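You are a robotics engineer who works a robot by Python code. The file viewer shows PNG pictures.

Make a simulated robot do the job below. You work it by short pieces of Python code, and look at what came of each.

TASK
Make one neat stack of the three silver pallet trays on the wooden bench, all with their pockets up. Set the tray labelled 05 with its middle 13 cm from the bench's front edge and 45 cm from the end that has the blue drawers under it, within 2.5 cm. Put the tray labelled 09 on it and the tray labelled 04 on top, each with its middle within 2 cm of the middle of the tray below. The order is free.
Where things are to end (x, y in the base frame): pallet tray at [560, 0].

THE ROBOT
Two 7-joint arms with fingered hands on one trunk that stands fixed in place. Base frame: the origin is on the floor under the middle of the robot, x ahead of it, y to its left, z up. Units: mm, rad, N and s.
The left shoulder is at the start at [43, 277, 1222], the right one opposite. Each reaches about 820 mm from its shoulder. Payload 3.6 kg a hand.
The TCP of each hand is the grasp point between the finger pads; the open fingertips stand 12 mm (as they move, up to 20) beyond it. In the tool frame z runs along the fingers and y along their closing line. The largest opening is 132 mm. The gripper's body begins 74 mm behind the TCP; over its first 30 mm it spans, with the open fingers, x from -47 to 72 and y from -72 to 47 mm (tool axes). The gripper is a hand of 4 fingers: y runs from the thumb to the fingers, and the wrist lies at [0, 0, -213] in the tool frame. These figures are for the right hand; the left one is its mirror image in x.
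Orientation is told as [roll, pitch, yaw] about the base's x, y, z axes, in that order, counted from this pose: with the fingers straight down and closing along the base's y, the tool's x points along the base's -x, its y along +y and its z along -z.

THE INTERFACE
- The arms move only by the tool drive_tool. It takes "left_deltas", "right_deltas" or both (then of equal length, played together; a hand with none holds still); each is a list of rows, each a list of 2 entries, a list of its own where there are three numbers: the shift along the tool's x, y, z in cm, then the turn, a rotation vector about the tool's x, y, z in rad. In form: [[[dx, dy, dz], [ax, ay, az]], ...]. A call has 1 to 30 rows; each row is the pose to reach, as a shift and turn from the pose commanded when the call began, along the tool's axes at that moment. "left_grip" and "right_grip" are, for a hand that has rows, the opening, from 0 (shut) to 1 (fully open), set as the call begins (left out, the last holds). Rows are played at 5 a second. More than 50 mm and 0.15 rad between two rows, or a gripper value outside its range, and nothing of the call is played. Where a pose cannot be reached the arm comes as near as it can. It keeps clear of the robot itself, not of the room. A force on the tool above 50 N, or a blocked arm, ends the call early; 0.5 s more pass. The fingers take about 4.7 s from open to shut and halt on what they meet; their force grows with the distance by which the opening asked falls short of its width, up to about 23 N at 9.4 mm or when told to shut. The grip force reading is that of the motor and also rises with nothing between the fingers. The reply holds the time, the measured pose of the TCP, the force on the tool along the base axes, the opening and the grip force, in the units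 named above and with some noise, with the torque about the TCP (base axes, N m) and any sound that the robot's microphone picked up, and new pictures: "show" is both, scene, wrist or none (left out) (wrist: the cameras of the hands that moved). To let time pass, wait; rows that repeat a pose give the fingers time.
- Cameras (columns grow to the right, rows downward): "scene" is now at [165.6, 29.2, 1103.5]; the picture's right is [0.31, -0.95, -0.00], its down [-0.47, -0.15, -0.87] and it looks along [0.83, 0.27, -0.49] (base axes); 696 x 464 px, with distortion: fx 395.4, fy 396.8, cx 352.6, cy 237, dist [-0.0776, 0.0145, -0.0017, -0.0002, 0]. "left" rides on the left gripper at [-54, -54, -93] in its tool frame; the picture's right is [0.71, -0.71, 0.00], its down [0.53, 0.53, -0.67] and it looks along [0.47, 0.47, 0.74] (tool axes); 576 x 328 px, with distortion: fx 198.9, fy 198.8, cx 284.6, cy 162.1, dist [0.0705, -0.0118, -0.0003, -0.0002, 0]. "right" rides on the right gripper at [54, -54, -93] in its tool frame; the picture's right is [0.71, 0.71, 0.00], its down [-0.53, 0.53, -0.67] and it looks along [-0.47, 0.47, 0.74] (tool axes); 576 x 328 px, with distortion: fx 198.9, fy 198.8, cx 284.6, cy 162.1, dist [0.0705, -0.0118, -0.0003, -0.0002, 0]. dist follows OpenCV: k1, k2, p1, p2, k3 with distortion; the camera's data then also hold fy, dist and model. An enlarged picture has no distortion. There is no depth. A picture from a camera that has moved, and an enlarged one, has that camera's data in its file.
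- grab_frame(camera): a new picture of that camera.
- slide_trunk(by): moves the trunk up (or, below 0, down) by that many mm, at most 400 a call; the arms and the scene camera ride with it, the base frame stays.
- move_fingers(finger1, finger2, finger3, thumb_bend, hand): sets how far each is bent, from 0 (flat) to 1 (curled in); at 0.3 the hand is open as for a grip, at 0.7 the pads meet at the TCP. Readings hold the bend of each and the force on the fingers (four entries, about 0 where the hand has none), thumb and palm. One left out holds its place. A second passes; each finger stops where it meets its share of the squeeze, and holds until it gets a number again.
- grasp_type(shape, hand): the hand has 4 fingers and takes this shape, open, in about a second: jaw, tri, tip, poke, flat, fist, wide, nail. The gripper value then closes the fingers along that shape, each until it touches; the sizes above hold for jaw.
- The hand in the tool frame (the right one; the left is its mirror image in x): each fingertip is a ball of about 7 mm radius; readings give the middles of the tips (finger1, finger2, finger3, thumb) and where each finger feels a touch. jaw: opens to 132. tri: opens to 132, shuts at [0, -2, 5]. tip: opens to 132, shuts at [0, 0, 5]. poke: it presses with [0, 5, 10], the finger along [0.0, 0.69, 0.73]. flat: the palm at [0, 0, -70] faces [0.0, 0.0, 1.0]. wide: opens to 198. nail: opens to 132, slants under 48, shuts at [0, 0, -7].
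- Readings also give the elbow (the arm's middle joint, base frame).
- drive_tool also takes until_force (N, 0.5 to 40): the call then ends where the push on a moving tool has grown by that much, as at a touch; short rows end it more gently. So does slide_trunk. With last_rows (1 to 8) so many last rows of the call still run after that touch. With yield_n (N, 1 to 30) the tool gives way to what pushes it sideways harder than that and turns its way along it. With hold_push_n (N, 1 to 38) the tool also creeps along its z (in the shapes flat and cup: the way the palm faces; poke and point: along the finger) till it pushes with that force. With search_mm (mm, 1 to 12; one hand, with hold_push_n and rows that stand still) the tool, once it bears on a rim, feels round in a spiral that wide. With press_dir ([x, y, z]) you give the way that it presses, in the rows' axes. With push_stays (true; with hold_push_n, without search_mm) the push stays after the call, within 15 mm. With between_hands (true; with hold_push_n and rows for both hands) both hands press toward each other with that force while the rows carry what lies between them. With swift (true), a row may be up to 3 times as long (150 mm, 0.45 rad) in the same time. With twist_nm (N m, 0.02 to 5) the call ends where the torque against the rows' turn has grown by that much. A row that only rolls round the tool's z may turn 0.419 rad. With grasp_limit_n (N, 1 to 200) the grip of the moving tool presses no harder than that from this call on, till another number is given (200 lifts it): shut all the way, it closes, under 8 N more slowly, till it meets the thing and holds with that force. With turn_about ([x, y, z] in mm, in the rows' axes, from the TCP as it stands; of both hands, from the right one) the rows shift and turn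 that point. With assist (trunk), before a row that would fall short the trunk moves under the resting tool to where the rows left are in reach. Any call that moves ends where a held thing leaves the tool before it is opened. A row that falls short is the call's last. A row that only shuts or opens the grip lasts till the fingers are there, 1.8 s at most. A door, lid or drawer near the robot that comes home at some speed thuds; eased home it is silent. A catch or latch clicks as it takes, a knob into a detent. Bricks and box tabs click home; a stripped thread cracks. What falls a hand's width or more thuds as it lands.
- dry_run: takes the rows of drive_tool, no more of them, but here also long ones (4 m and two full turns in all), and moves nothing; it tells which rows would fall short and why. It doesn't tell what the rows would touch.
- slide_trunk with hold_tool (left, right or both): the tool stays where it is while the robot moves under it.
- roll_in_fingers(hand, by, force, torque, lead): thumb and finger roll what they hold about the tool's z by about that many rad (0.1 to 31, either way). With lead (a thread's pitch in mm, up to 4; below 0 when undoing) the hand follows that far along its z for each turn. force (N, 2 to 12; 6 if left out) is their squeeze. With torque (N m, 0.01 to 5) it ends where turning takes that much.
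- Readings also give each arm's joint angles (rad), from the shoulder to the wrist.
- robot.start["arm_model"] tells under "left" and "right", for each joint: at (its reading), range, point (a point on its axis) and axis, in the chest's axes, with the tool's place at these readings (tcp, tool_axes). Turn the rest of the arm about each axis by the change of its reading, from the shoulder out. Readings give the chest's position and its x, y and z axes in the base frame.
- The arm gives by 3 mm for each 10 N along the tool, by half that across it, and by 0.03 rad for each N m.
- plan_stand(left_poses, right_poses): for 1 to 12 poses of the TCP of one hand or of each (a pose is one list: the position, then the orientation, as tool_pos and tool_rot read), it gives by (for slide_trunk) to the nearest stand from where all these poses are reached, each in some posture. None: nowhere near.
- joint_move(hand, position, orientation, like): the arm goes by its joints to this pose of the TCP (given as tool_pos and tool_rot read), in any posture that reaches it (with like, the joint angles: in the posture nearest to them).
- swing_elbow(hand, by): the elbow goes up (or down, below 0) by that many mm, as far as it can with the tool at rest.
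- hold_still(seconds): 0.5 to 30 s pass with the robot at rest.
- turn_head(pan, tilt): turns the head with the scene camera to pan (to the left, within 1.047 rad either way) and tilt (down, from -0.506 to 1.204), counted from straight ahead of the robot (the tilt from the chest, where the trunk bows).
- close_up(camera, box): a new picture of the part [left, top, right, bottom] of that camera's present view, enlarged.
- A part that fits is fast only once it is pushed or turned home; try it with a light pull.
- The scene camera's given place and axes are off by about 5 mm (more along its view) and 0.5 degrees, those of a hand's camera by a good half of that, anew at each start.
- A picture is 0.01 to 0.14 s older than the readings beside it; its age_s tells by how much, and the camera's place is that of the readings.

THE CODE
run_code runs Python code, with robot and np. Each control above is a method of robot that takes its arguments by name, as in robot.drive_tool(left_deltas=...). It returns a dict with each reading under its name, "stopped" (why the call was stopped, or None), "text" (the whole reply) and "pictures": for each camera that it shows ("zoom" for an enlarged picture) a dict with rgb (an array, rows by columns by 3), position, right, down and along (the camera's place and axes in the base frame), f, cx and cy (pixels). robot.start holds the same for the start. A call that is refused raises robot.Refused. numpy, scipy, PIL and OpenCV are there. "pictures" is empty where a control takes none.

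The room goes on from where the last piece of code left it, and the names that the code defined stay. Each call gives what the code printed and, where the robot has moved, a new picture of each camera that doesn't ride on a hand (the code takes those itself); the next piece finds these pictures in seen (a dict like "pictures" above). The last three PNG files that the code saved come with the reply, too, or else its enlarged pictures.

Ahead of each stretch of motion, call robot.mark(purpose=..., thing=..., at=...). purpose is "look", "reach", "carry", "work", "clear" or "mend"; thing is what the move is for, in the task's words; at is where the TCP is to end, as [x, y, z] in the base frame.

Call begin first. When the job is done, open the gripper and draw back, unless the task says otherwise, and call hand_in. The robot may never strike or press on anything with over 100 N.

Request:
begin()

```text
The code runs in /workdir/runs/start0.
time: 0.0
left_tool_pos: [516.2, 291.3, 1100.4]
left_tool_rot: [0.001, 0.003, 0.001]
left_force: [0.4, -0.1, -0.4]
left_torque: [-0.01, -0.01, -0.02]
left_opening: 132.1
left_grip_force: 0.0
left_shape: jaw
left_bend: [0.3, 0.3, 0.3, 0.3]
left_finger forces: [0.1, 0.0, 0.0, 0.0, 0.1, 0.0]
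left_fingertips: [[-73.0, -0.6, 5.1], [0.5, 72.6, 4.8], [72.6, 0.3, 4.6], [-0.4, -73.2, 5.3]]
left_joint angles: [1.443, 1.037, -1.068, 1.485, -1.487, 1.765, -0.805]
left_elbow: [291.8, 464.5, 1257.0]
right_tool_pos: [398.7, -127.3, 1121.3]
right_tool_rot: [0.0, 0.003, 0.002]
right_force: [-0.9, -0.9, 0.3]
right_torque: [0.0, 0.0, -0.03]
right_opening: 131.7
right_grip_force: 0.1
right_shape: jaw
right_bend: [0.3, 0.3, 0.3, 0.3]
right_finger forces: [0.0, 0.1, 0.1, 0.0, 0.0, 0.1]
right_fingertips: [[72.1, 0.4, 5.1], [1.1, 72.1, 4.9], [-71.3, -0.4, 5.0], [0.8, -73.0, 5.5]]
right_joint angles: [1.435, 0.733, -0.855, 1.878, 1.684, -1.936, -0.127]
right_elbow: [333.6, -387.3, 1230.2]
trunk travel left (down, up): [-481.0, 195.0]
chest position: [5.1, 0.1, 1204.4]
chest axes: [[0.9999, 0.0, -0.0145], [0.0, 1.0, 0.0], [0.0145, 0.0, 0.9999]]
head pan, tilt: [0.316, 0.515]
at 0 s; pictures: scene
```

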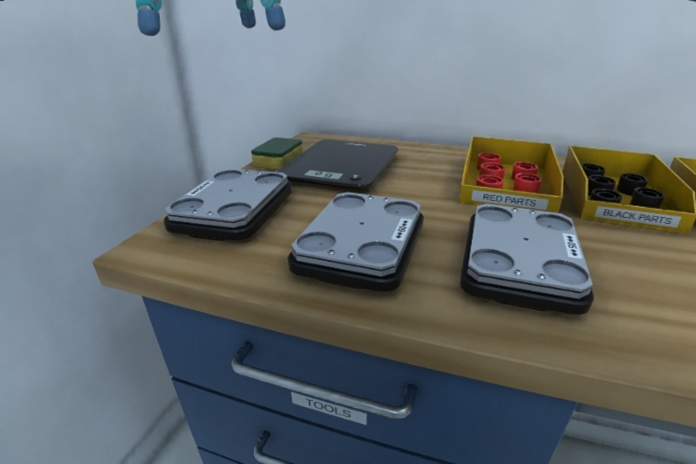

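```python
from PIL import Image
print(robot.start.keys())
print(robot.start['arm_model'])
p=robot.start['pictures']['scene']
print({k:v for k,v in p.items() if k!='rgb'})
zs=[]
for i,b in enumerate([[150,150,300,250],[275,185,440,295],[440,190,620,320]]):
    r=robot.close_up(camera='scene',box=b)
    z=r['pictures']['zoom']; zs.append(z)
    print({k:v for k,v in z.items() if k!='rgb'}, z['rgb'].shape)
    Image.fromarray(z['rgb']).save(f'z{i}.png')
```

```text
dict_keys(['stopped', 'text', 'time', 'left_tool_pos', 'left_tool_rot', 'left_force', 'left_torque', 'left_opening', 'left_grip_force', 'left_shape', 'left_bend', 'left_finger forces', 'left_fingertips', 'left_joint angles', 'left_elbow', 'right_tool_pos', 'right_tool_rot', 'right_force', 'right_torque', 'right_opening', 'right_grip_force', 'right_shape', 'right_bend', 'right_finger forces', 'right_fingertips', 'right_joint angles', 'right_elbow', 'trunk travel left (down, up)', 'chest position', 'chest axes', 'head pan, tilt', 'pictures', 'arm_model'])
{'left': {'at': [1.44356, 1.03638, -1.06797, 1.48528, -1.4865, 1.76453, -0.80495], 'range': [[-1.15192, 2.96706], [-0.40143, 2.56563], [-2.56563, 2.56563], [0.03491, 2.51327], [-2.86234, 2.86234], [-2.00713, 2.00713], [-3.00197, 3.00197]], 'point': [[18.8, 214.6, 1.5], [38.7, 277.4, 18.3], [107.5, 340.1, 28.5], [286.8, 464.7, 58.1], [371.5, 423.3, 79.5], [509.6, 290.3, 119.2], [510.4, 290.3, 64.2]], 'axis': [[0.0003, -0.9553, -0.2955], [0.126, -0.2931, 0.9477], [-0.7348, -0.6694, -0.1094], [0.2108, -0.0722, -0.9749], [-0.7051, 0.6795, -0.2028], [0.6924, 0.7214, 0.01], [-0.0145, 0.0001, 0.9999]], 'slides': [False, False, False, False, False, False, False], 'tcp': [512.7, 290.2, -93.7], 'tool_axes': [[-0.9999, -0.0009, -0.0145], [-0.0009, 1.0, -0.0001], [0.0145, -0.0001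, -0.9999]]}, 'right': {'at': [1.43466, 0.73286, -0.85521, 1.87745, 1.68512, -1.93505, -0.12689], 'range': [[-1.15192, 2.96706], [-0.40143, 2.56563], [-2.56563, 2.56563], [0.03491, 2.51327], [-2.86234, 2.86234], [-2.00713, 2.00713], [-3.00197, 3.00197]], 'point': [[18.8, -214.6, 1.5], [38.7, -277.5, 18.1], [122.9, -318.4, 18.8], [331.0, -389.6, 31.3], [369.9, -309.0, 67.9], [391.8, -127.4, 138.0], [392.6, -127.4, 83.0]], 'axis': [[-0.0003, -0.9553, 0.2955], [-0.1348, -0.2928, -0.9466], [0.8994, -0.4371, 0.0071], [-0.1711, -0.3369, 0.9259], [0.1121, 0.927, 0.358], [0.992, -0.1256, 0.0145], [0.0146, 0.0001, -0.9999]], 'slides': [False, False, False, False, False, False, False], 'tcp': [395.0, -127.4, -74.9], 'tool_axes': [[-0.9999, -0.0011, -0.0146], [-0.0011, 1.0, 0.0001], [0.0146, 0.0001, -0.9999]]}}
{'position': array([ 165.6,   29.2, 1103.5]), 'right': array([ 3.114e-01, -9.503e-01, -3.000e-04]), 'down': array([-0.4693, -0.1535, -0.8696]), 'along': array([ 0.8263,  0.2709, -0.4938]), 'f': 395.4, 'cx': 352.6, 'cy': 237.0, 'fy': 396.8, 'dist': array([-0.0776,  0.0145, -0.0017, -0.0002,  0.    ]), 'model': 'radial', 'age_s': 0.028}
{'position': array([ 165.6,   29.2, 1103.5]), 'right': array([ 3.114e-01, -9.503e-01, -3.000e-04]), 'down': array([-0.4693, -0.1535, -0.8696]), 'along': array([ 0.8263,  0.2709, -0.4938]), 'f': 1780.0, 'cx': 933.2, 'cy': 398.7, 'age_s': 0.028} (460, 696, 3)
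{'position': array([ 165.6,   29.2, 1103.5]), 'right': array([ 3.114e-01, -9.503e-01, -3.000e-04]), 'down': array([-0.4693, -0.1535, -0.8696]), 'along': array([ 0.8263,  0.2709, -0.4938]), 'f': 1649.6, 'cx': 327.1, 'cy': 216.8, 'age_s': 0.028} (460, 696, 3)
{'position': array([ 165.6,   29.2, 1103.5]), 'right': array([ 3.114e-01, -9.503e-01, -3.000e-04]), 'down': array([-0.4693, -0.1535, -0.8696]), 'along': array([ 0.8263,  0.2709, -0.4938]), 'f': 1350.0, 'cx': -276.9, 'cy': 164.5, 'age_s': 0.028} (460, 696, 3)
at 0 s; pictures: z0.png, z1.png, z2.png
```

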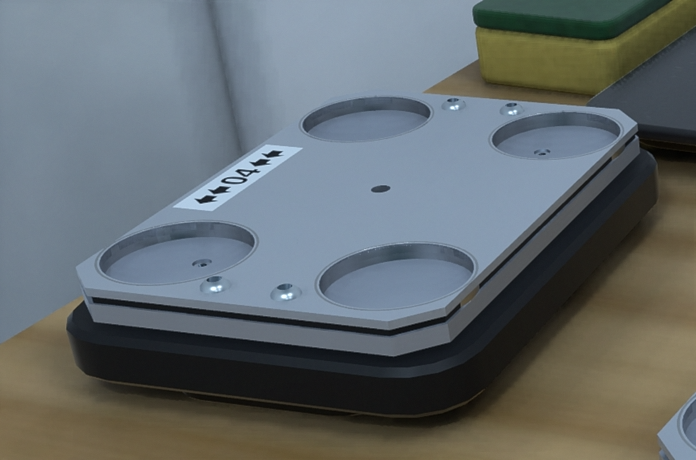

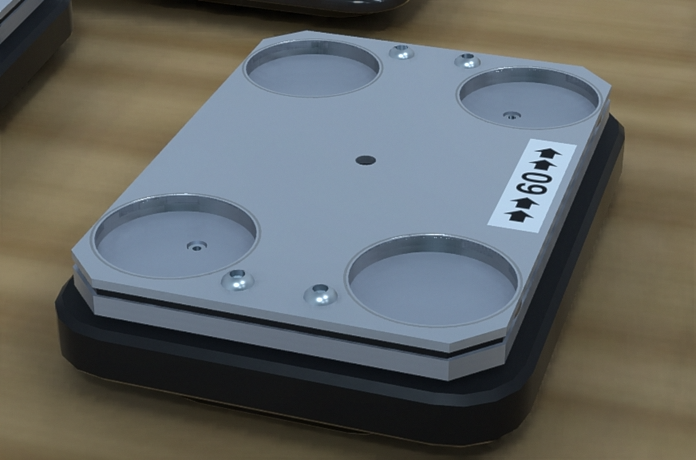

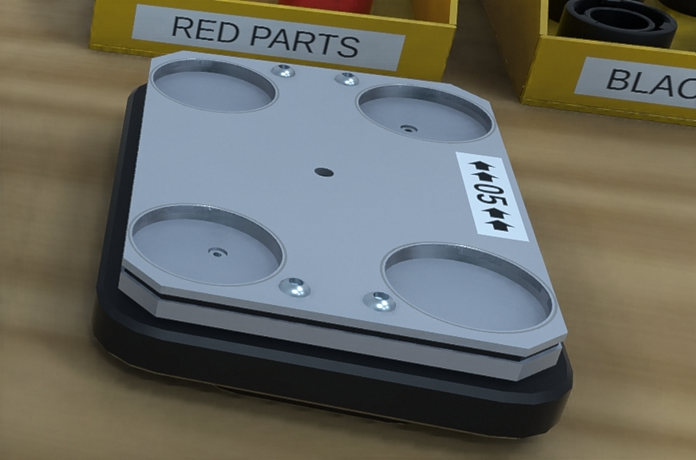

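```python
P={}
for c in ['scene','left','right']:
    r=robot.grab_frame(camera=c)
    P[c]=r['pictures'][c]
    print({k:v for k,v in P[c].items() if k!='rgb'})
    im=Image.fromarray(P[c]['rgb']); im=im.resize((im.width*2,im.height*2),Image.LANCZOS); im.save(f'{c}.png')
```

```text
{'position': array([ 165.6,   29.2, 1103.5]), 'right': array([ 3.114e-01, -9.503e-01, -3.000e-04]), 'down': array([-0.4693, -0.1535, -0.8696]), 'along': array([ 0.8263,  0.2709, -0.4938]), 'f': 395.4, 'cx': 352.6, 'cy': 237.0, 'fy': 396.8, 'dist': array([-0.0776,  0.0145, -0.0017, -0.0002,  0.    ]), 'model': 'radial', 'age_s': 0.028}
{'position': array([ 570.9,  235.8, 1194.4]), 'right': array([-7.071e-01, -7.072e-01,  5.000e-04]), 'down': array([-0.5253,  0.5257,  0.6691]), 'along': array([-0.4734,  0.4729, -0.7431]), 'f': 198.9, 'cx': 284.6, 'cy': 162.1, 'fy': 198.8, 'dist': array([ 0.0705, -0.0118, -0.0003, -0.0002,  0.    ]), 'model': 'radial', 'age_s': 0.034}
{'position': array([ 345.2, -181.9, 1214.3]), 'right': array([-0.7079,  0.7063,  0.0008]), 'down': array([0.5255, 0.5259, 0.6689]), 'along': array([ 0.472 ,  0.474 , -0.7433]), 'f': 198.9, 'cx': 284.6, 'cy': 162.1, 'fy': 198.8, 'dist': array([ 0.0705, -0.0118, -0.0003, -0.0002,  0.    ]), 'model': 'radial', 'age_s': 0.042}
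at 0 s; pictures: scene.png, left.png, right.png
```

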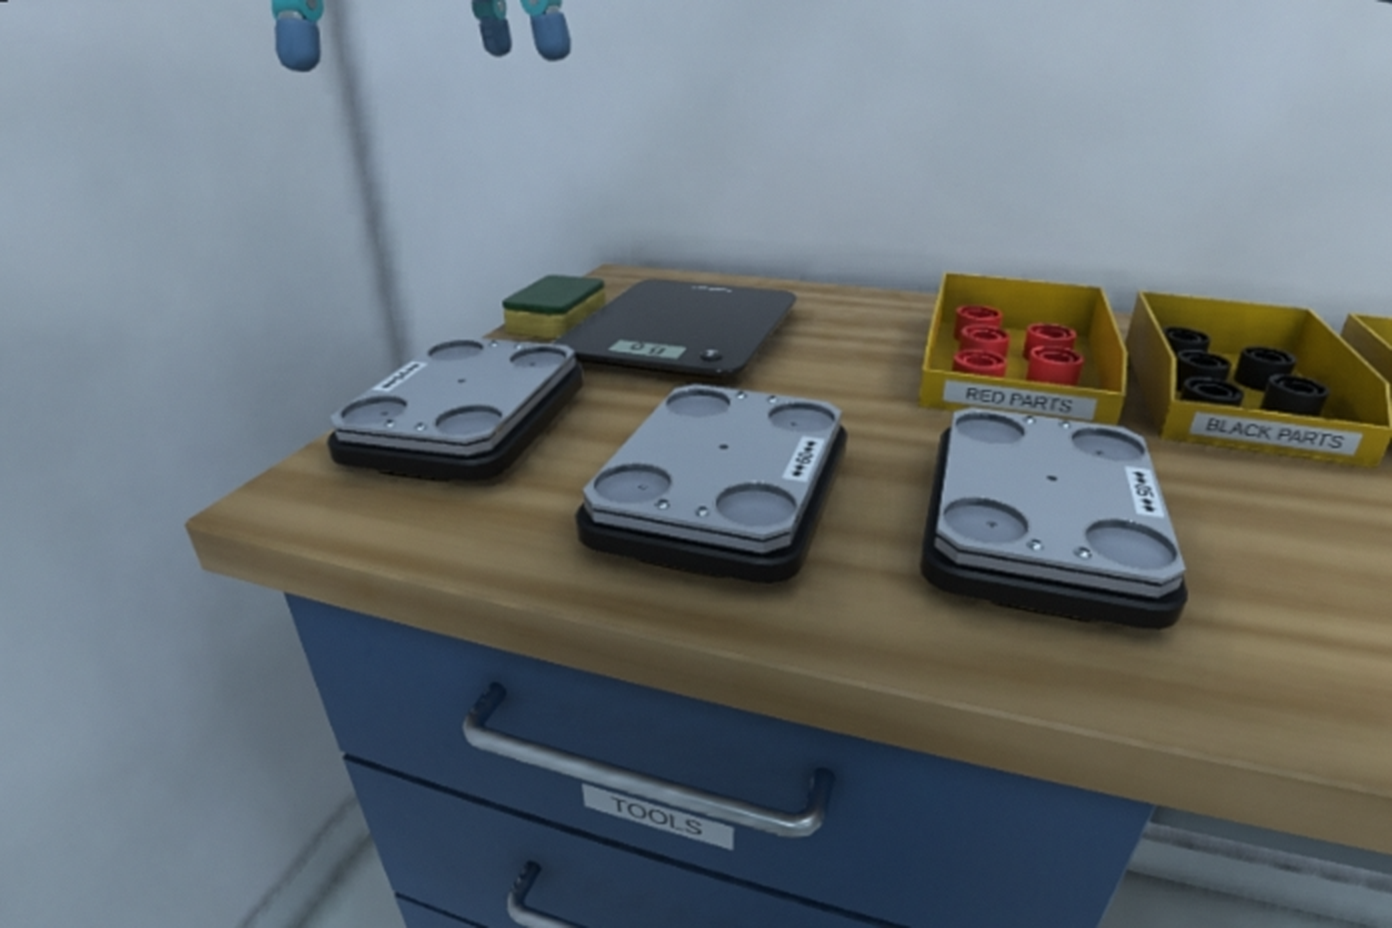

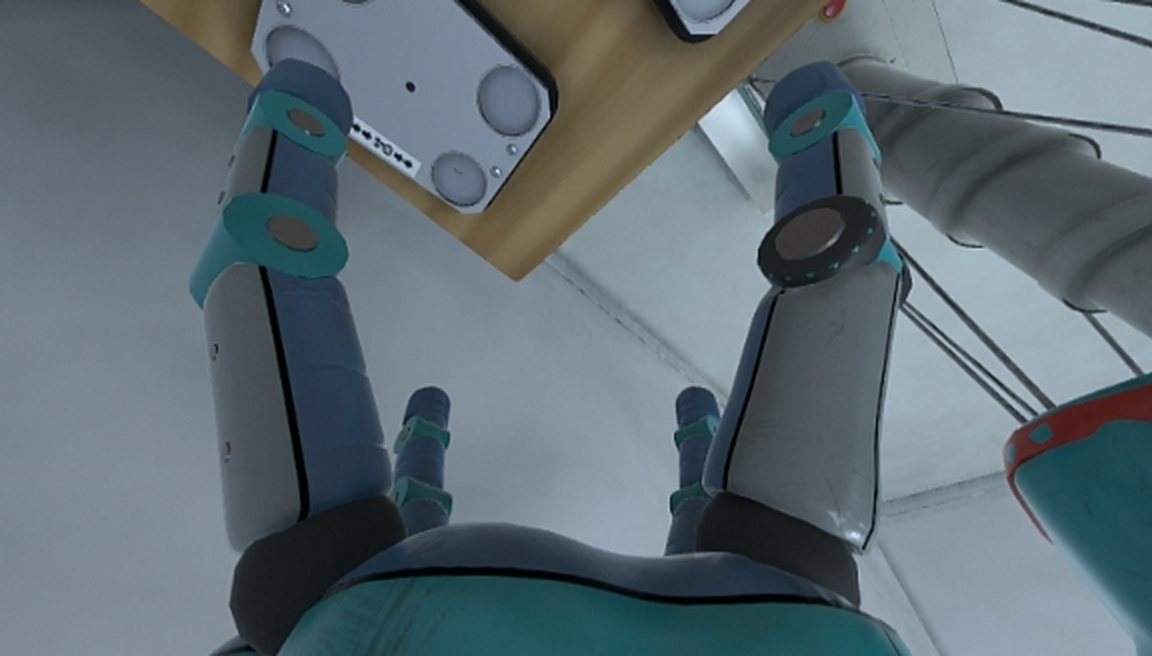

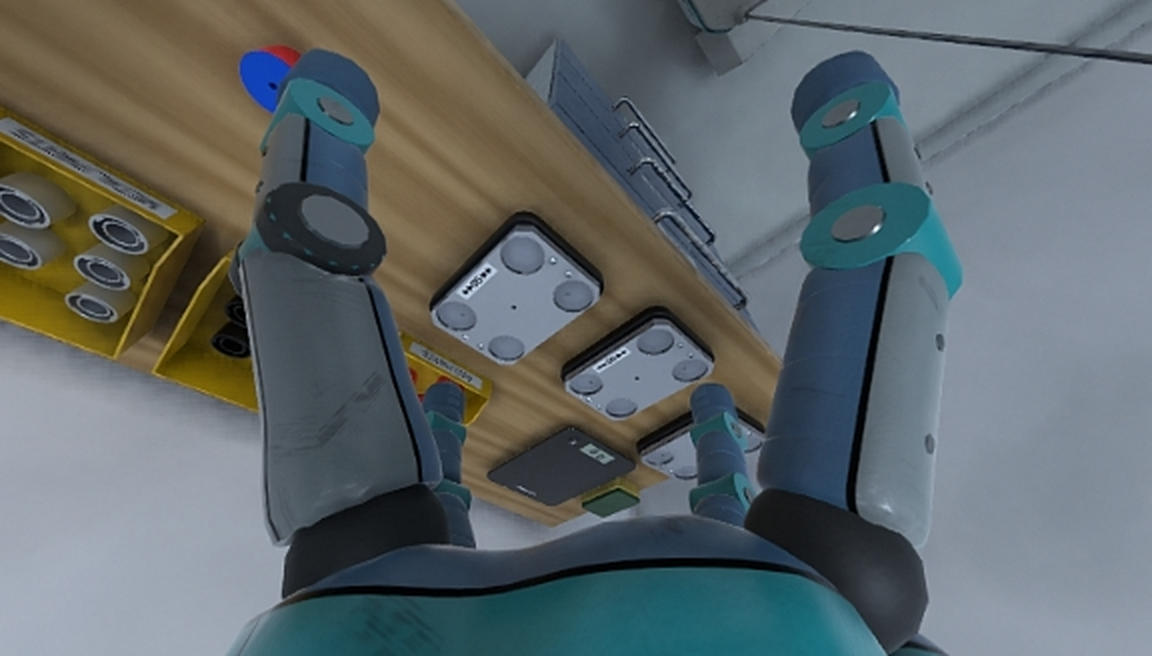

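```python
import cv2
def ray(c,u,v):
    fx=c['f']; fy=c.get('fy',fx)
    if 'dist' in c and c['dist'] is not None:
        K=np.array([[fx,0,c['cx']],[0,fy,c['cy']],[0,0,1]])
        x,y=cv2.undistortPointsIter(np.array([[[u,v]]],float),K,np.array(c['dist']),None,None,(3,100,1e-9))[0,0]
    else: x=(u-c['cx'])/fx; y=(v-c['cy'])/fy
    d=np.array(c['along'])+x*np.array(c['right'])+y*np.array(c['down'])
    return np.array(c['position'],float), d/np.linalg.norm(d)
def onz(c,u,v,z):
    o,d=ray(c,u,v); return o+d*(z-o[2])/d[2]
def proj(c,p):
    q=np.array(p,float)-c['position']
    x,y=q@c['right']/(q@c['along']),q@c['down']/(q@c['along'])
    if 'dist' in c:
        k1,k2,p1,p2,k3=c['dist']; r2=x*x+y*y; k=1+k1*r2+k2*r2*r2+k3*r2**3
        x,y=x*k+2*p1*x*y+p2*(r2+2*x*x), y*k+p1*(r2+2*y*y)+2*p2*x*y
    return np.array([c['cx']+c['f']*x,c['cy']+c.get('fy',c['f'])*y])
def tri(*rs):
    A=np.zeros((3,3));b=np.zeros(3)
    for o,d in rs:
        M=np.eye(3)-np.outer(d,d);A+=M;b+=M@o
    p=np.linalg.solve(A,b)
    return p.round(1),[round(float(np.linalg.norm(np.cross(p-o,d))),1) for o,d in rs]
print('05',tri(ray(zs[2],324,172),ray(P['right'],513/2,306/2)))
print('09',tri(ray(zs[1],366,160),ray(P['right'],637/2,378/2)))
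print('04',tri(ray(zs[0],380,188),ray(P['left'],410/2,87/2)))
print('corner',tri(ray(P['scene'],186/2,524/2),ray(P['left'],516/2,281/2)))
zr=robot.close_up(camera='right',box=[205,95,365,215])['pictures']['zoom']
zl=robot.close_up(camera='left',box=[115,0,295,145])['pictures']['zoom']
Image.fromarray(zr['rgb']).save('zr.png');Image.fromarray(zl['rgb']).save('zl.png')
print(zr['rgb'].shape,zl['rgb'].shape)
```

```text
05 (array([573.6, -35.8, 891.9]), [0.2, 0.2])
09 (array([553.2, 145.2, 892.4]), [0.5, 0.5])
04 (array([600. , 354.6, 887.3]), [1.7, 1.7])
corner (array([435.6, 450.2, 849. ]), [1.6, 1.6])
(326, 576, 3) (326, 576, 3)
at 0 s; pictures: zr.png, zl.png
```

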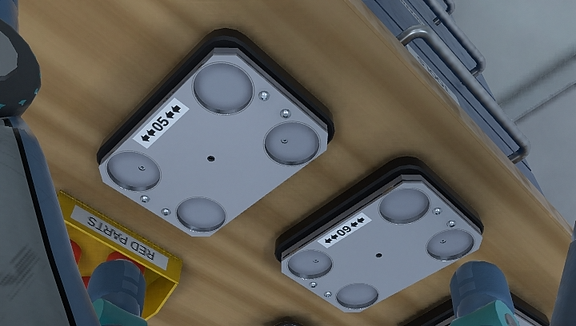

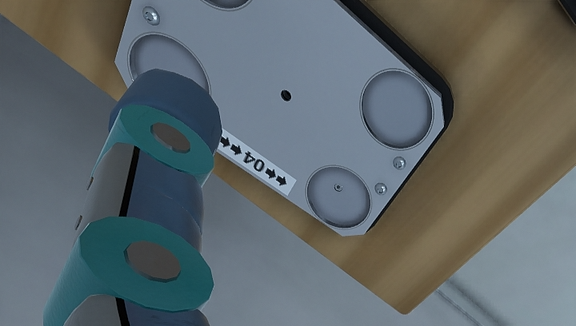

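```python
def projN(c,p):
    q=p-np.array(c['position'])
    w=q@c['along']; x=q@c['right']/w; y=q@c['down']/w
    if 'dist' in c:
        k1,k2,p1,p2,k3=c['dist']; r2=x*x+y*y; k=1+k1*r2+k2*r2*r2+k3*r2**3
        x,y=x*k+2*p1*x*y+p2*(r2+2*x*x), y*k+p1*(r2+2*y*y)+2*p2*x*y
    return (c['cx']+c['f']*x).astype('f4'),(c['cy']+c.get('fy',c['f'])*y).astype('f4')
def rect(c,cx,cy,z,h=110,s=3,grid=20):
    n=int(2*h*s)
    X=cx+h-np.arange(n)[:,None]/s+np.zeros((n,n)); Y=cy+h-np.arange(n)[None,:]/s+np.zeros((n,n))
    u,v=projN(c,np.stack([X,Y,np.full_like(X,z)],-1))
    im=cv2.remap(np.ascontiguousarray(c['rgb']),u,v,cv2.INTER_CUBIC)
    if grid:
      ov=im.copy()
      for g in range(int(np.ceil((cx-h)/grid))*grid,int(cx+h),grid):
        r=int(round((cx+h-g)*s)); cv2.line(ov,(0,r),(n,r),(255,255,0),1); cv2.putText(im,str(g),(2,r-2),0,0.35,(255,0,0)); cv2.putText(ov,str(g),(2,r-2),0,0.35,(255,0,0))
      for g in range(int(np.ceil((cy-h)/grid))*grid,int(cy+h),grid):
        r=int(round((cy+h-g)*s)); cv2.line(ov,(r,0),(r,n),(255,255,0),1); cv2.putText(im,str(g),(r+2,10),0,0.35,(255,0,0)); cv2.putText(ov,str(g),(r+2,10),0,0.35,(255,0,0))
      im=cv2.addWeighted(im,0.75,ov,0.25,0)
    return im
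Image.fromarray(np.hstack([rect(zs[2],574,-36,890),rect(zr,574,-36,890)])).save('a.png')
Image.fromarray(np.hstack([rect(zs[1],554,145,890),rect(zr,554,145,890)])).save('b.png')
Image.fromarray(np.hstack([rect(zs[0],600,354,888),rect(zl,600,354,888)])).save('c.png')
```

```text
at 0 s; pictures: a.png, b.png, c.png
```

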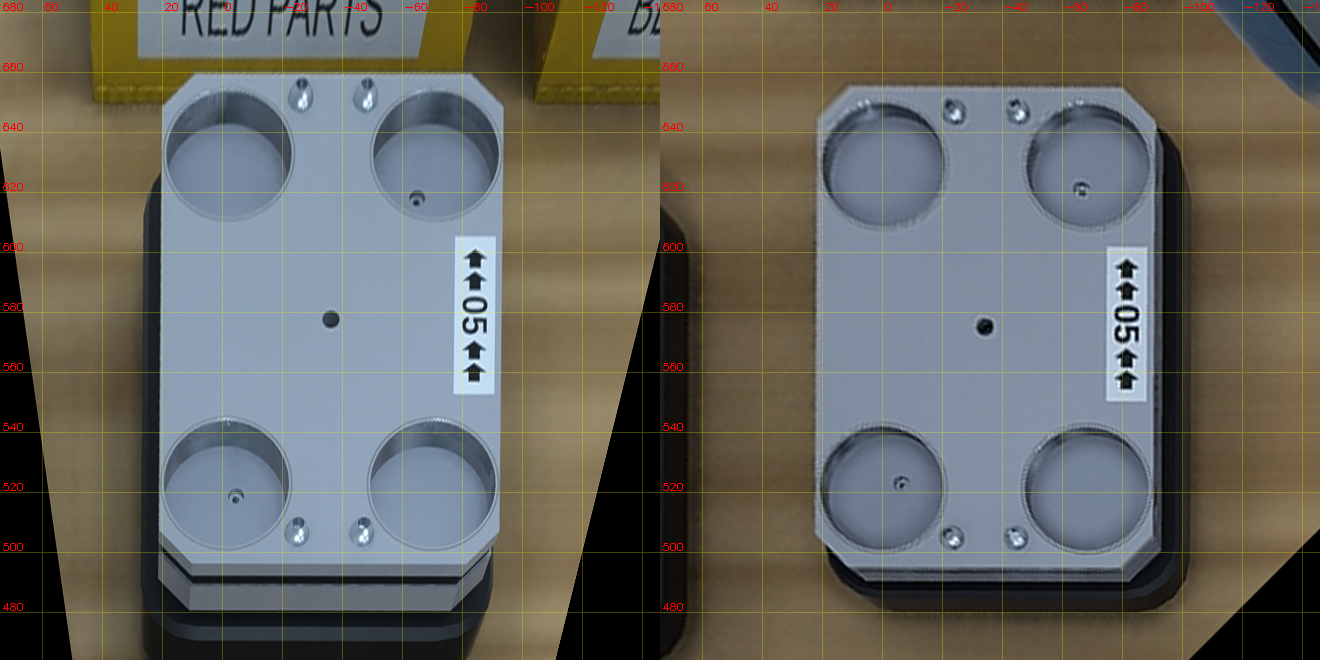

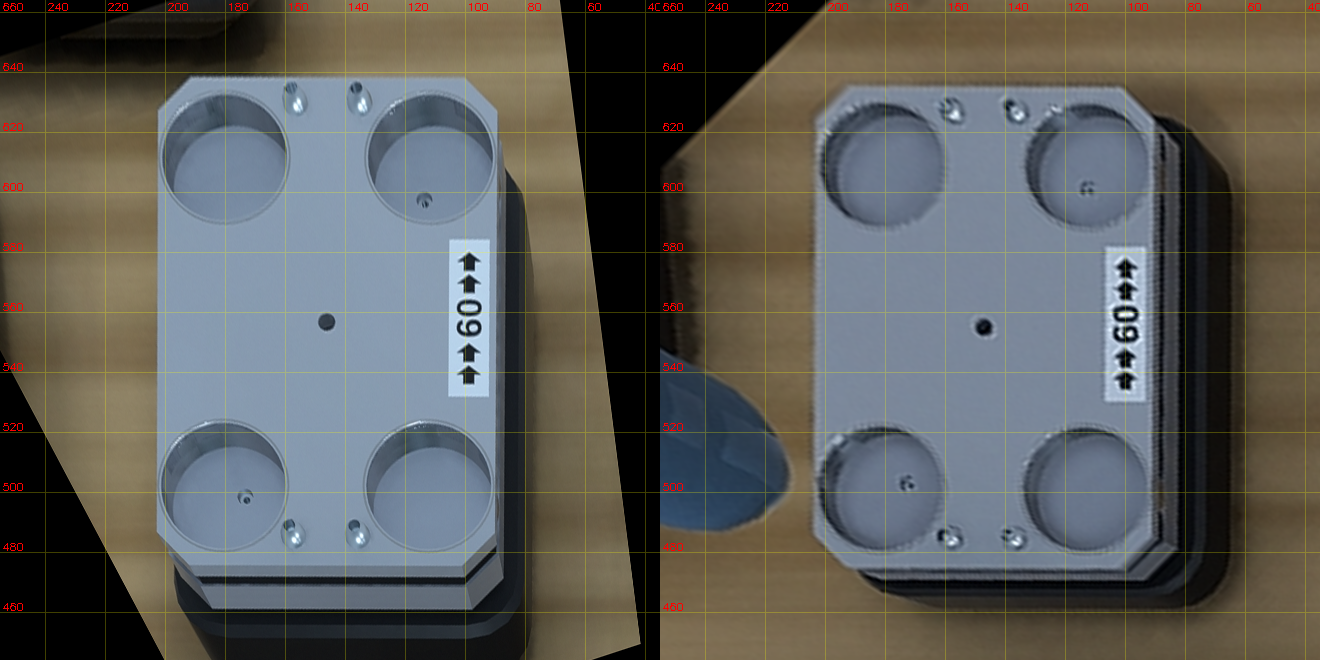

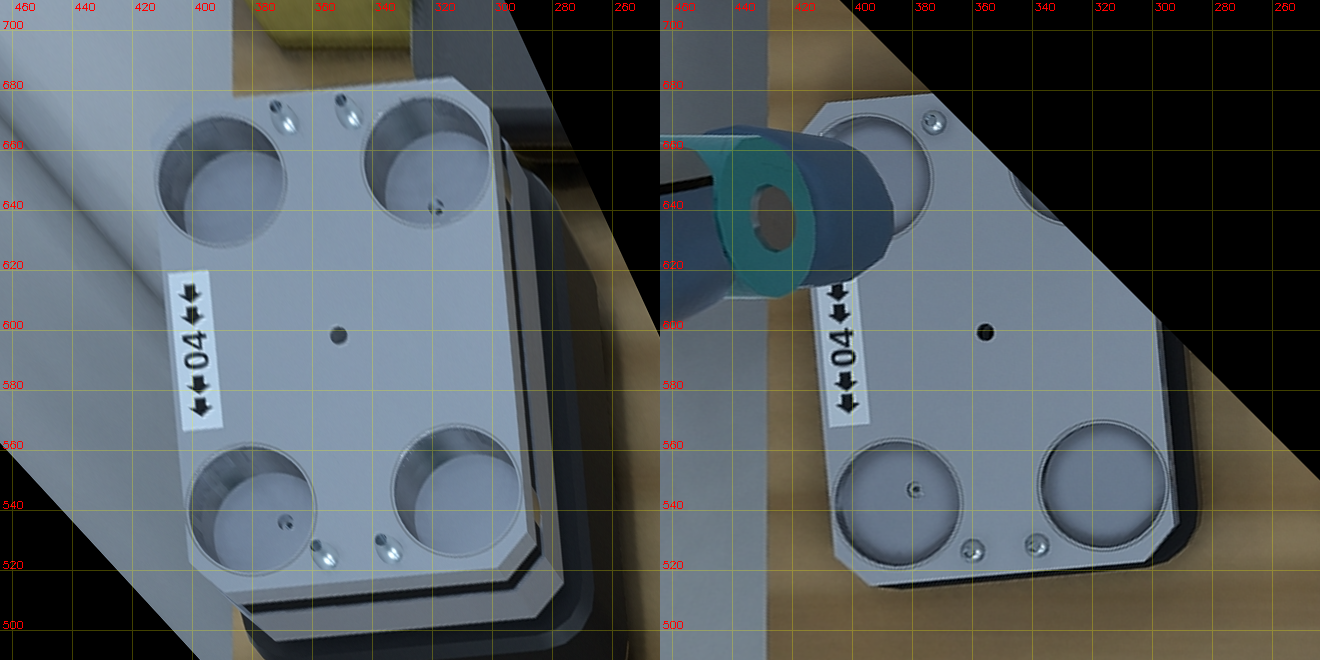

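```python
za=robot.close_up(camera='scene',box=[283,228,413,300])['pictures']['zoom']
zb=robot.close_up(camera='scene',box=[455,250,600,325])['pictures']['zoom']
zc=robot.close_up(camera='right',box=[272,148,368,214])['pictures']['zoom']
for n,z in zip('abc',[za,zb,zc]):
    im=Image.fromarray(z['rgb']); im.resize((im.width*2,im.height*2),Image.LANCZOS).save(n+'.png')
    a=np.array(Image.open(n+'.png')).astype(float)/255; Image.fromarray((a**0.6*255).astype('u1')).save(n+'.png')
```

```text
at 0 s; pictures: a.png, b.png, c.png
```

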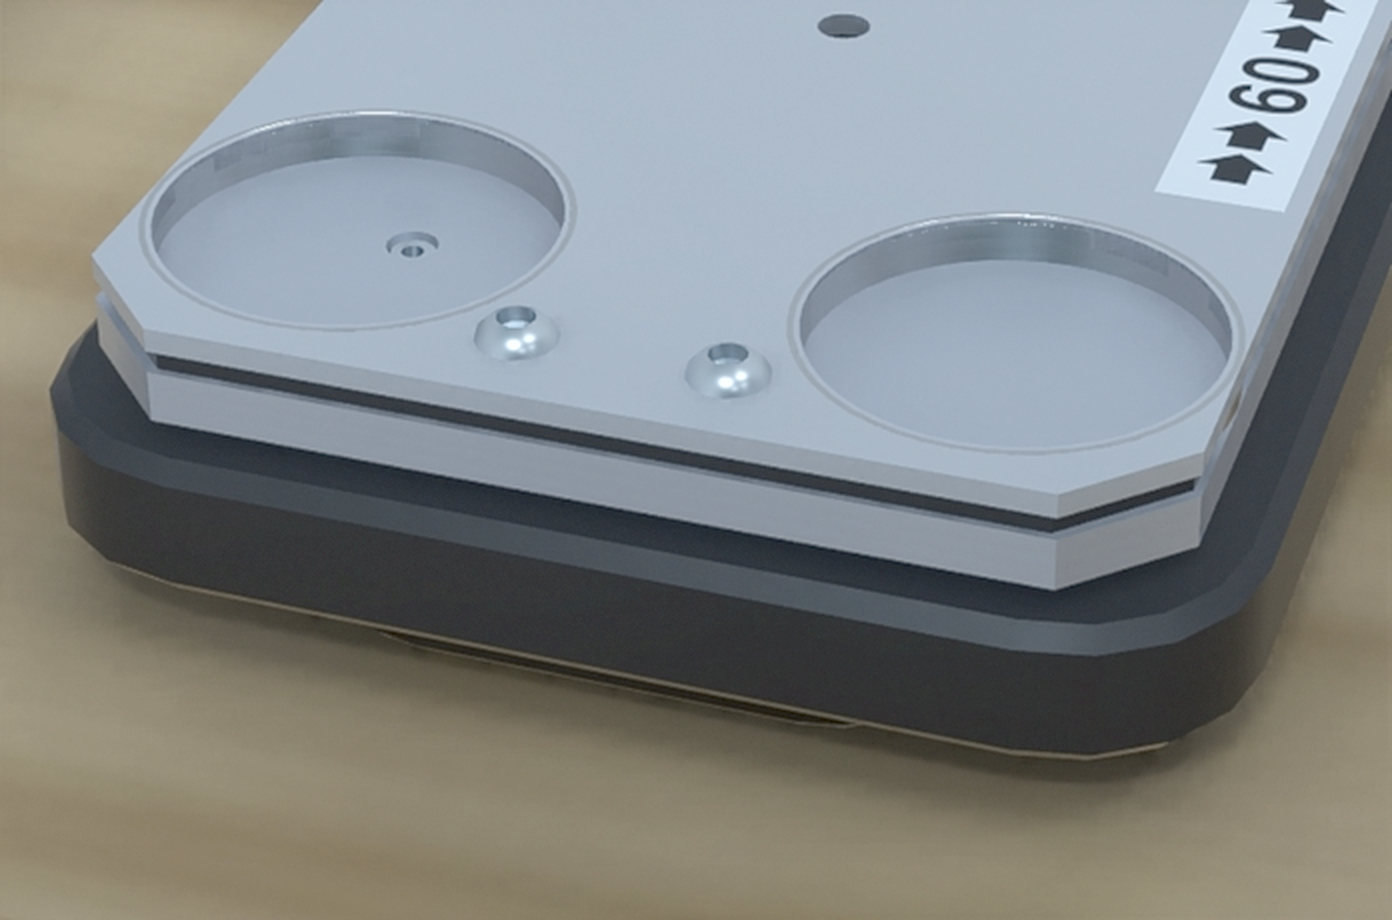

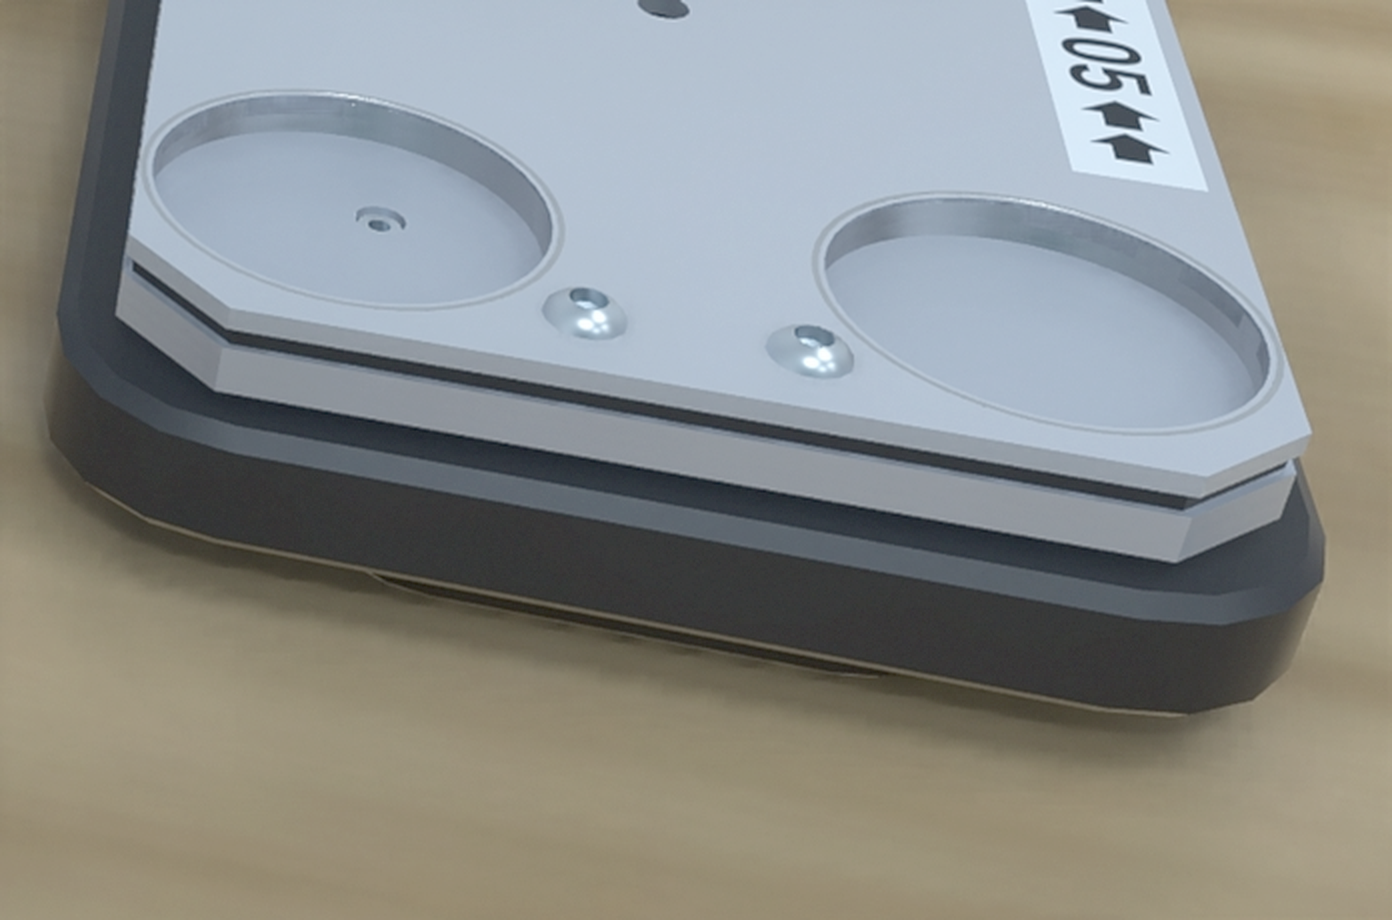

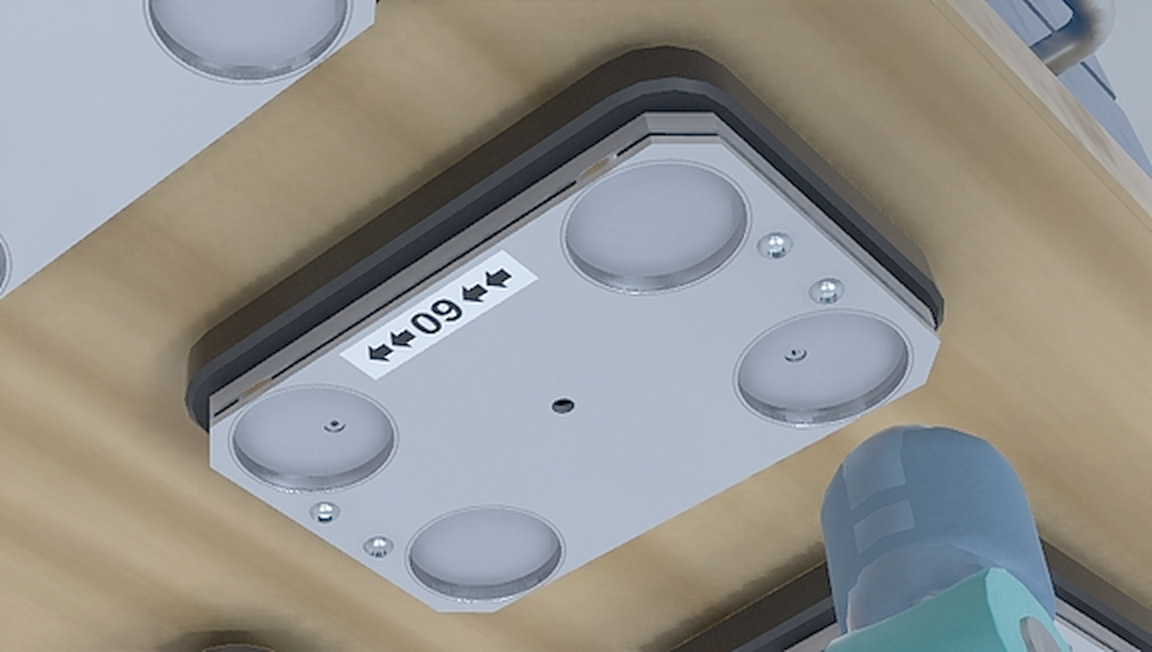

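```python
from scipy.optimize import least_squares
from scipy.spatial.transform import Rotation as Rot
def onp(c,u,v,ax,val):
    o,d=ray(c,u,v); return o+d*(val-o[ax])/d[ax]
# plate corners of 09
print(tri(ray(za,1058/2,493/2),ray(zc,722/2,142/2)), tri(ray(za,1204/2,452/2),ray(zc,651/2,143/2)),tri(ray(za,143/2,329/2),ray(zc,940/2,340/2)),tri(ray(za,92/2,256/2),ray(zc,925/2,384/2)), tri(ray(za,843/2,26/2),ray(zc,563/2,406/2)))
print('plate bottom',tri(ray(za,1056/2,590/2),ray(zc,714/2,112/2)))
print('base top outer',tri(ray(za,1180/2,643/2),ray(zc,680/2,76/2)),'bottom',tri(ray(za,1175/2,742/2),ray(zc,672/2,45/2)))
for yy in (82,83,84,85):
    print(yy,onp(zc,450/2,203/2,1,yy).round(1),onp(zc,450/2,165/2,1,yy).round(1), onp(za,1340/2,375/2,1,yy).round(1))
for xx in (470,472,474):
    print(xx,[onp(za,700/2,v/2,0,xx).round(1)[2] for v in (429,524,560,593,688,693,708)])
ct=dict(P['right']); ct.update(position=np.array([54,-54,-93.]),right=np.array([.7071,.7071,0]),down=np.array([-.5255,.5255,-.669]),along=np.array([-.473,.473,.743]))
for t in (7,9,11):
    print(t,[onp(ct,u/2,v/2,1,-t).round(1) for u,v in [(859,223),(842,112),(850,540)]],[onp(ct,u/2,v/2,0,t).round(1) for u,v in [(331,221),(335,109)]])
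z=robot.close_up(camera='scene',box=[120,0,300,60])
```

```text
(array([473.7, 100.8, 891.6]), [0.3, 0.3]) (array([485. ,  90. , 891.3]), [0.4, 0.4]) (array([474.4, 191.4, 891.3]), [0.5, 0.5]) (array([485.4, 202.3, 891.5]), [0.8, 0.8]) (array([553.8, 145.6, 891.9]), [0.5, 0.5])
plate bottom (array([473.6, 100.7, 881.4]), [0.6, 0.6])
base top outer (array([473.8,  89.2, 878.1]), [0.7, 0.7]) bottom (array([473.7,  89.1, 867.1]), [0.9, 0.9])
82 [534.9  82.  880.2] [533.6  82.  868.1] [511.5  82.  884.7]
83 [535.6  83.  878.9] [534.3  83.  866.7] [518.1  83.  880.6]
84 [536.3  84.  877.6] [535.   84.  865.4] [524.6  84.  876.5]
85 [537.   85.  876.4] [535.7  85.  864.1] [531.2  85.  872.3]
470 [np.float64(893.8), np.float64(883.4), np.float64(879.4), np.float64(875.6), np.float64(864.7), np.float64(864.1), np.float64(862.3)]
472 [np.float64(892.5), np.float64(882.0), np.float64(877.9), np.float64(874.1), np.float64(863.1), np.float64(862.5), np.float64(860.8)]
474 [np.float64(891.1), np.float64(880.5), np.float64(876.4), np.float64(872.6), np.float64(861.6), np.float64(861.0), np.float64(859.2)]
7 [array([ 62.6,  -7. , -42.3]), array([ 72.3,  -7. , -16.8]), array([ 43.7,  -7. , -77.8])] [array([  7. , -58.5, -36. ]), array([  7. , -69.8,  -7.5])]
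9 [array([ 62.2,  -9. , -44.5]), array([ 71.5,  -9. , -20. ]), array([ 44.1,  -9. , -78.5])] [array([  9. , -58.3, -38.5]), array([  9. , -69.1, -11.1])]
11 [array([ 61.9, -11. , -46.6]), array([ 70.7, -11. , -23.3]), array([ 44.6, -11. , -79.1])] [array([ 11. , -58.1, -40.9]), array([ 11. , -68.5, -14.8])]
at 0 s; pictures: 013_zoom.png
```

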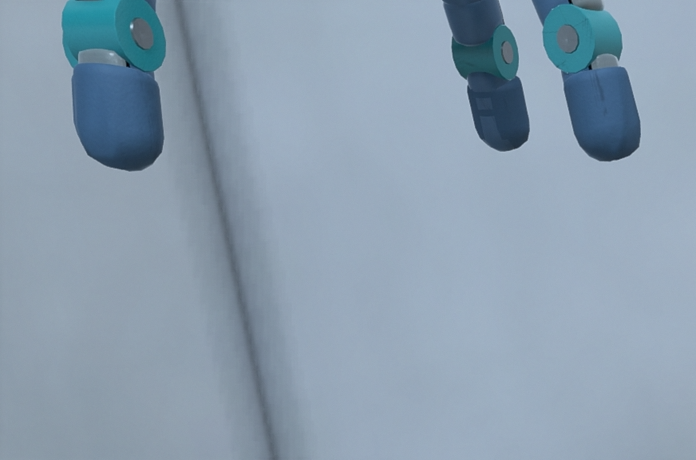

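```python
R0=np.diag([-1.,1,-1])
def RM(rpy): return Rot.from_euler('xyz',rpy).as_matrix()@R0
last=robot.start
cmd={h:(np.array(last[h+'_tool_pos'],float),RM(last[h+'_tool_rot'])) for h in ('left','right')}
def sync(h,r): cmd[h]=(np.array(r[h+'_tool_pos'],float),RM(r[h+'_tool_rot']))
def curve(pts,rad=40):
    pts=[np.array(p,float) for p in pts]; out=[pts[0]]
    for a,b,c in zip(pts,pts[1:],pts[2:]):
        la,lc=np.linalg.norm(a-b),np.linalg.norm(c-b)
        p=b+(a-b)*min(rad/la,.5); q=b+(c-b)*min(rad/lc,.5)
        out+=[(1-t)**2*p+2*t*(1-t)*b+t*t*q for t in np.linspace(0,1,15)]
    return np.array(out+[pts[-1]])
def mkrows(h,way,rpy,step=35,n=None,rad=40,turn=(0,1)):
    p0,Ra=cmd[h]; C=curve([p0]+list(way),rad)
    s=np.r_[0,np.cumsum(np.linalg.norm(np.diff(C,axis=0),axis=1))]
    rv=Rot.from_matrix(Ra.T@RM(rpy)).as_rotvec()
    if n is None: n=int(max(3,np.ceil(1.5*s[-1]/step),np.ceil(1.5*np.linalg.norm(rv)/.12)))
    rows=[]
    for i in range(1,n+1):
        t=i/n; e=t*t*(3-2*t)
        p=np.array([np.interp(e*s[-1],s,C[:,k]) for k in range(3)])
        w=np.clip((e-turn[0])/(turn[1]-turn[0]),0,1)
        rows.append([(Ra.T@(p-p0)/10).tolist(),(rv*w).tolist()])
    return rows
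def rep(r,h):
    print('t',r['time'],'stopped:',r['stopped'])
    for k in r:
        if k.startswith(h) and 'joint' not in k or 'sound' in k: print('  ',k,r[k])
def go(h,way,rpy=(0,0,0),grip=None,step=35,rad=40,turn=(0,1),hold=0,**kw):
    global last
    rows=mkrows(h,way,rpy,step,rad=rad,turn=turn); rows+=[rows[-1]]*hold
    a={h+'_deltas':rows}
    if grip is not None: a[h+'_grip']=grip
    r=robot.drive_tool(**a,**kw); last=r
    if r['stopped']: sync(h,r)
    else: cmd[h]=(np.array(way[-1],float),RM(rpy))
    rep(r,h); return r
def dry(h,poses):
    p0,Ra=cmd[h]
    rows=[[(Ra.T@(np.array(p[:3])-p0)/10).tolist(),Rot.from_matrix(Ra.T@RM([0,0,p[3]])).as_rotvec().tolist()] for p in poses]
    print(robot.dry_run(**{h+'_deltas':rows})['text'])
dry('right',[[574,-35,950,0],[574,-35,875,0],[560,0,890,0],[560,0,875,0],[560,0,940,0],[554,146,940,0],[554,146,875,0],[554,146,945,0],[560,0,945,0],[560,0,912,0],[560,0,1000,0],[450,-250,1080,0]])
dry('left',[[600,355,950,.08],[600,355,875,.08],[600,355,985,.08],[560,0,985,0],[560,0,950,0],[560,0,1040,0],[500,250,1100,0]])
for n,(u,v) in dict(scale=(735,380),scale2=(585,366),sponge=(555,338),sponge2=(506,332),bin=(920,408),bin2=(1115,425),edge=(1390,780),edge2=(700,640),corner=(186,524)).items(): print(n,onz(P['scene'],u/2,v/2,854).round())
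```

```text
right hand would fall short: row 6, 7, 8, 9 (row 6: the arm would meet the robot's body; short by 123.0 mm and 0.0 rad; another posture of the arm reaches the last pose; with assist the robot looks for a place from which the rows are in reach)
right fingertips at the last pose, as now bent (base frame): [[377.0, -250.0, 1077.0], [449.0, -178.0, 1077.0], [521.0, -250.0, 1077.0], [449.0, -323.0, 1077.0]]
every row is in reach
left fingertips at the last pose, as now bent (base frame): [[572.0, 249.0, 1097.0], [499.0, 322.0, 1097.0], [426.0, 249.0, 1097.0], [499.0, 176.0, 1097.0]]
scale [736. 191. 854.]
scale2 [726. 320. 854.]
sponge [780. 376. 854.]
sponge2 [781. 428. 854.]
bin [729.  43. 854.]
bin2 [745. -97. 854.]
edge [ 434. -168.  854.]
edge2 [433. 120. 854.]
corner [430. 439. 854.]
at 0 s; pictures: scene
```

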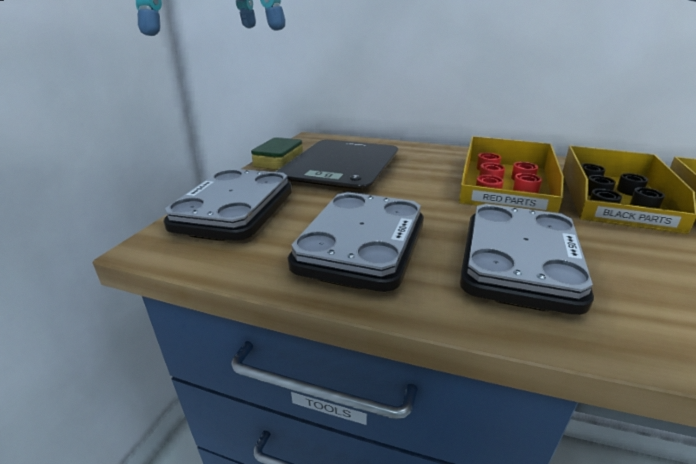

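```python
dry('left',[[554,146,950,0],[554,146,875,0],[554,146,945,0],[560,0,945,0],[560,-5,905,0],[560,0,990,0],[600,355,960,.08],[600,355,875,.08],[600,355,985,.08],[560,0,985,0],[560,0,945,0],[560,0,1040,0],[500,250,1100,0]])
dry('left',[[574,-35,950,0],[574,-35,875,0],[560,0,890,0]])
dry('right',[[574,-35,950,0],[574,-35,875,0],[560,0,890,0],[560,3,870,0],[560,0,960,0],[450,-250,1080,0]])
```

```text
every row is in reach
left fingertips at the last pose, as now bent (base frame): [[572.0, 249.0, 1097.0], [499.0, 322.0, 1097.0], [426.0, 249.0, 1097.0], [499.0, 176.0, 1097.0]]
left hand would fall short: row 1, 2 (row 1: the arm would meet the robot's body; short by 27.0 mm and 0.0 rad; another posture of the arm reaches the last pose; with assist the robot looks for a place from which the rows are in reach)
left fingertips at the last pose, as now bent (base frame): [[633.0, -1.0, 888.0], [560.0, 72.0, 887.0], [487.0, -1.0, 887.0], [560.0, -74.0, 888.0]]
right hand would fall short: row 4 (row 4: the arm would meet the robot's body; short by 4.0 mm and 0.0 rad; another posture of the arm reaches the last pose; with assist the robot looks for a place from which the rows are in reach)
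right fingertips at the last pose, as now bent (base frame): [[377.0, -250.0, 1077.0], [449.0, -178.0, 1077.0], [521.0, -250.0, 1077.0], [449.0, -323.0, 1077.0]]
at 0 s; pictures: scene
```

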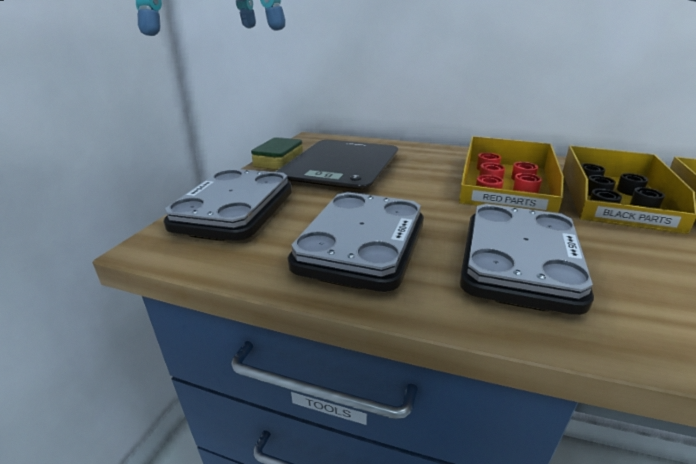

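```python
for tgt in ([560,0,875],[560,-3,875],[560,-3,868],[560,-6,868],[560,20,875],[560,20,900],[560,60,940]):
    print(tgt,end=' '); dry('right',[[574,-35,950,0],[574,-35,875,0],[574,-35,890,0],[tgt[0],tgt[1],tgt[2]+15,0],tgt+[0]])
print(robot.plan_stand(right_poses=[[574,-35,875,0,0,0],[560,5,868,0,0,0]],left_poses=[[554,146,875,0,0,0],[600,355,875,0,0,.08],[560,-5,905,0,0,0],[560,-5,1020,0,0,0]])['text'])
```

```text
[560, 0, 875] every row is in reach
right fingertips at the last pose, as now bent (base frame): [[488.0, 0.0, 872.0], [560.0, 72.0, 872.0], [632.0, 0.0, 872.0], [560.0, -73.0, 872.0]]
[560, -3, 875] every row is in reach
right fingertips at the last pose, as now bent (base frame): [[488.0, -3.0, 872.0], [560.0, 69.0, 872.0], [632.0, -3.0, 872.0], [560.0, -76.0, 872.0]]
[560, -3, 868] every row is in reach
right fingertips at the last pose, as now bent (base frame): [[488.0, -3.0, 865.0], [560.0, 69.0, 865.0], [632.0, -3.0, 865.0], [560.0, -76.0, 865.0]]
[560, -6, 868] every row is in reach
right fingertips at the last pose, as now bent (base frame): [[488.0, -6.0, 865.0], [560.0, 66.0, 865.0], [632.0, -6.0, 865.0], [560.0, -79.0, 865.0]]
[560, 20, 875] right hand would fall short: row 4, 5 (row 4: the arm would meet the robot's body; short by 22.0 mm and 0.0 rad; the last pose is in reach with the trunk moved by -50.0 mm; with assist the robot looks for a place from which the rows are in reach)
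right fingertips at the last pose, as now bent (base frame): [[488.0, 20.0, 872.0], [560.0, 92.0, 872.0], [632.0, 20.0, 872.0], [560.0, -53.0, 872.0]]
[560, 20, 900] right hand would fall short: row 4, 5 (row 4: the arm would meet the robot's body; short by 12.0 mm and 0.0 rad; the last pose is in reach with the trunk moved by -50.0 mm; with assist the robot looks for a place from which the rows are in reach)
right fingertips at the last pose, as now bent (base frame): [[488.0, 20.0, 897.0], [560.0, 92.0, 897.0], [632.0, 20.0, 897.0], [560.0, -53.0, 897.0]]
[560, 60, 940] right hand would fall short: row 4, 5 (row 4: the arm would meet the robot's body; short by 70.0 mm and 0.0 rad; no clear posture reaches the last pose from here; it does with the tool turned by [0.367, -0.367, 0.0] rad about the base axes; with assist the robot looks for a place from which the rows are in reach)
right fingertips at the last pose, as now bent (base frame): [[488.0, 60.0, 937.0], [560.0, 132.0, 937.0], [632.0, 60.0, 937.0], [560.0, -13.0, 937.0]]
by: None
at 0 s; pictures: scene
```

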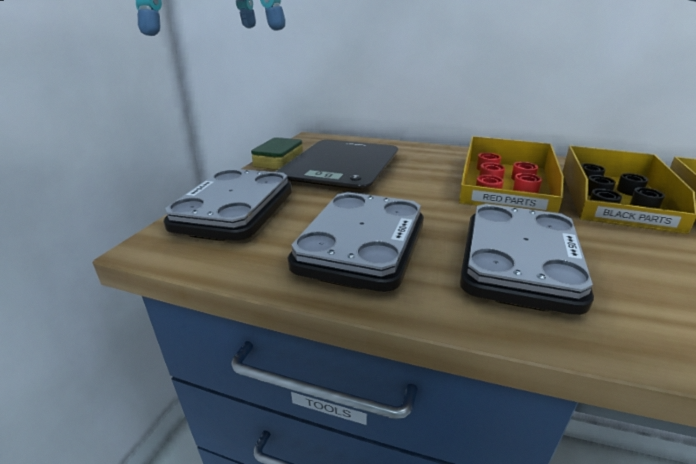

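```python
for y in (-2,-6,-10):
  print(y,end=' ');dry('left',[[554,146,950,0],[554,146,875,0],[554,146,945,0],[560,y,945,0],[560,y,905,0],[560,y,975,0],[600,355,960,.08],[600,355,875,.08],[600,355,985,.08],[560,y,985,0],[560,y,945,0],[560,y,1015,0],[500,250,1100,0]])
```

```text
-2 every row is in reach
left fingertips at the last pose, as now bent (base frame): [[572.0, 249.0, 1097.0], [499.0, 322.0, 1097.0], [426.0, 249.0, 1097.0], [499.0, 176.0, 1097.0]]
-6 every row is in reach
left fingertips at the last pose, as now bent (base frame): [[572.0, 249.0, 1097.0], [499.0, 322.0, 1097.0], [426.0, 249.0, 1097.0], [499.0, 176.0, 1097.0]]
-10 every row is in reach
left fingertips at the last pose, as now bent (base frame): [[572.0, 249.0, 1097.0], [499.0, 322.0, 1097.0], [426.0, 249.0, 1097.0], [499.0, 176.0, 1097.0]]
at 0 s; pictures: scene
```

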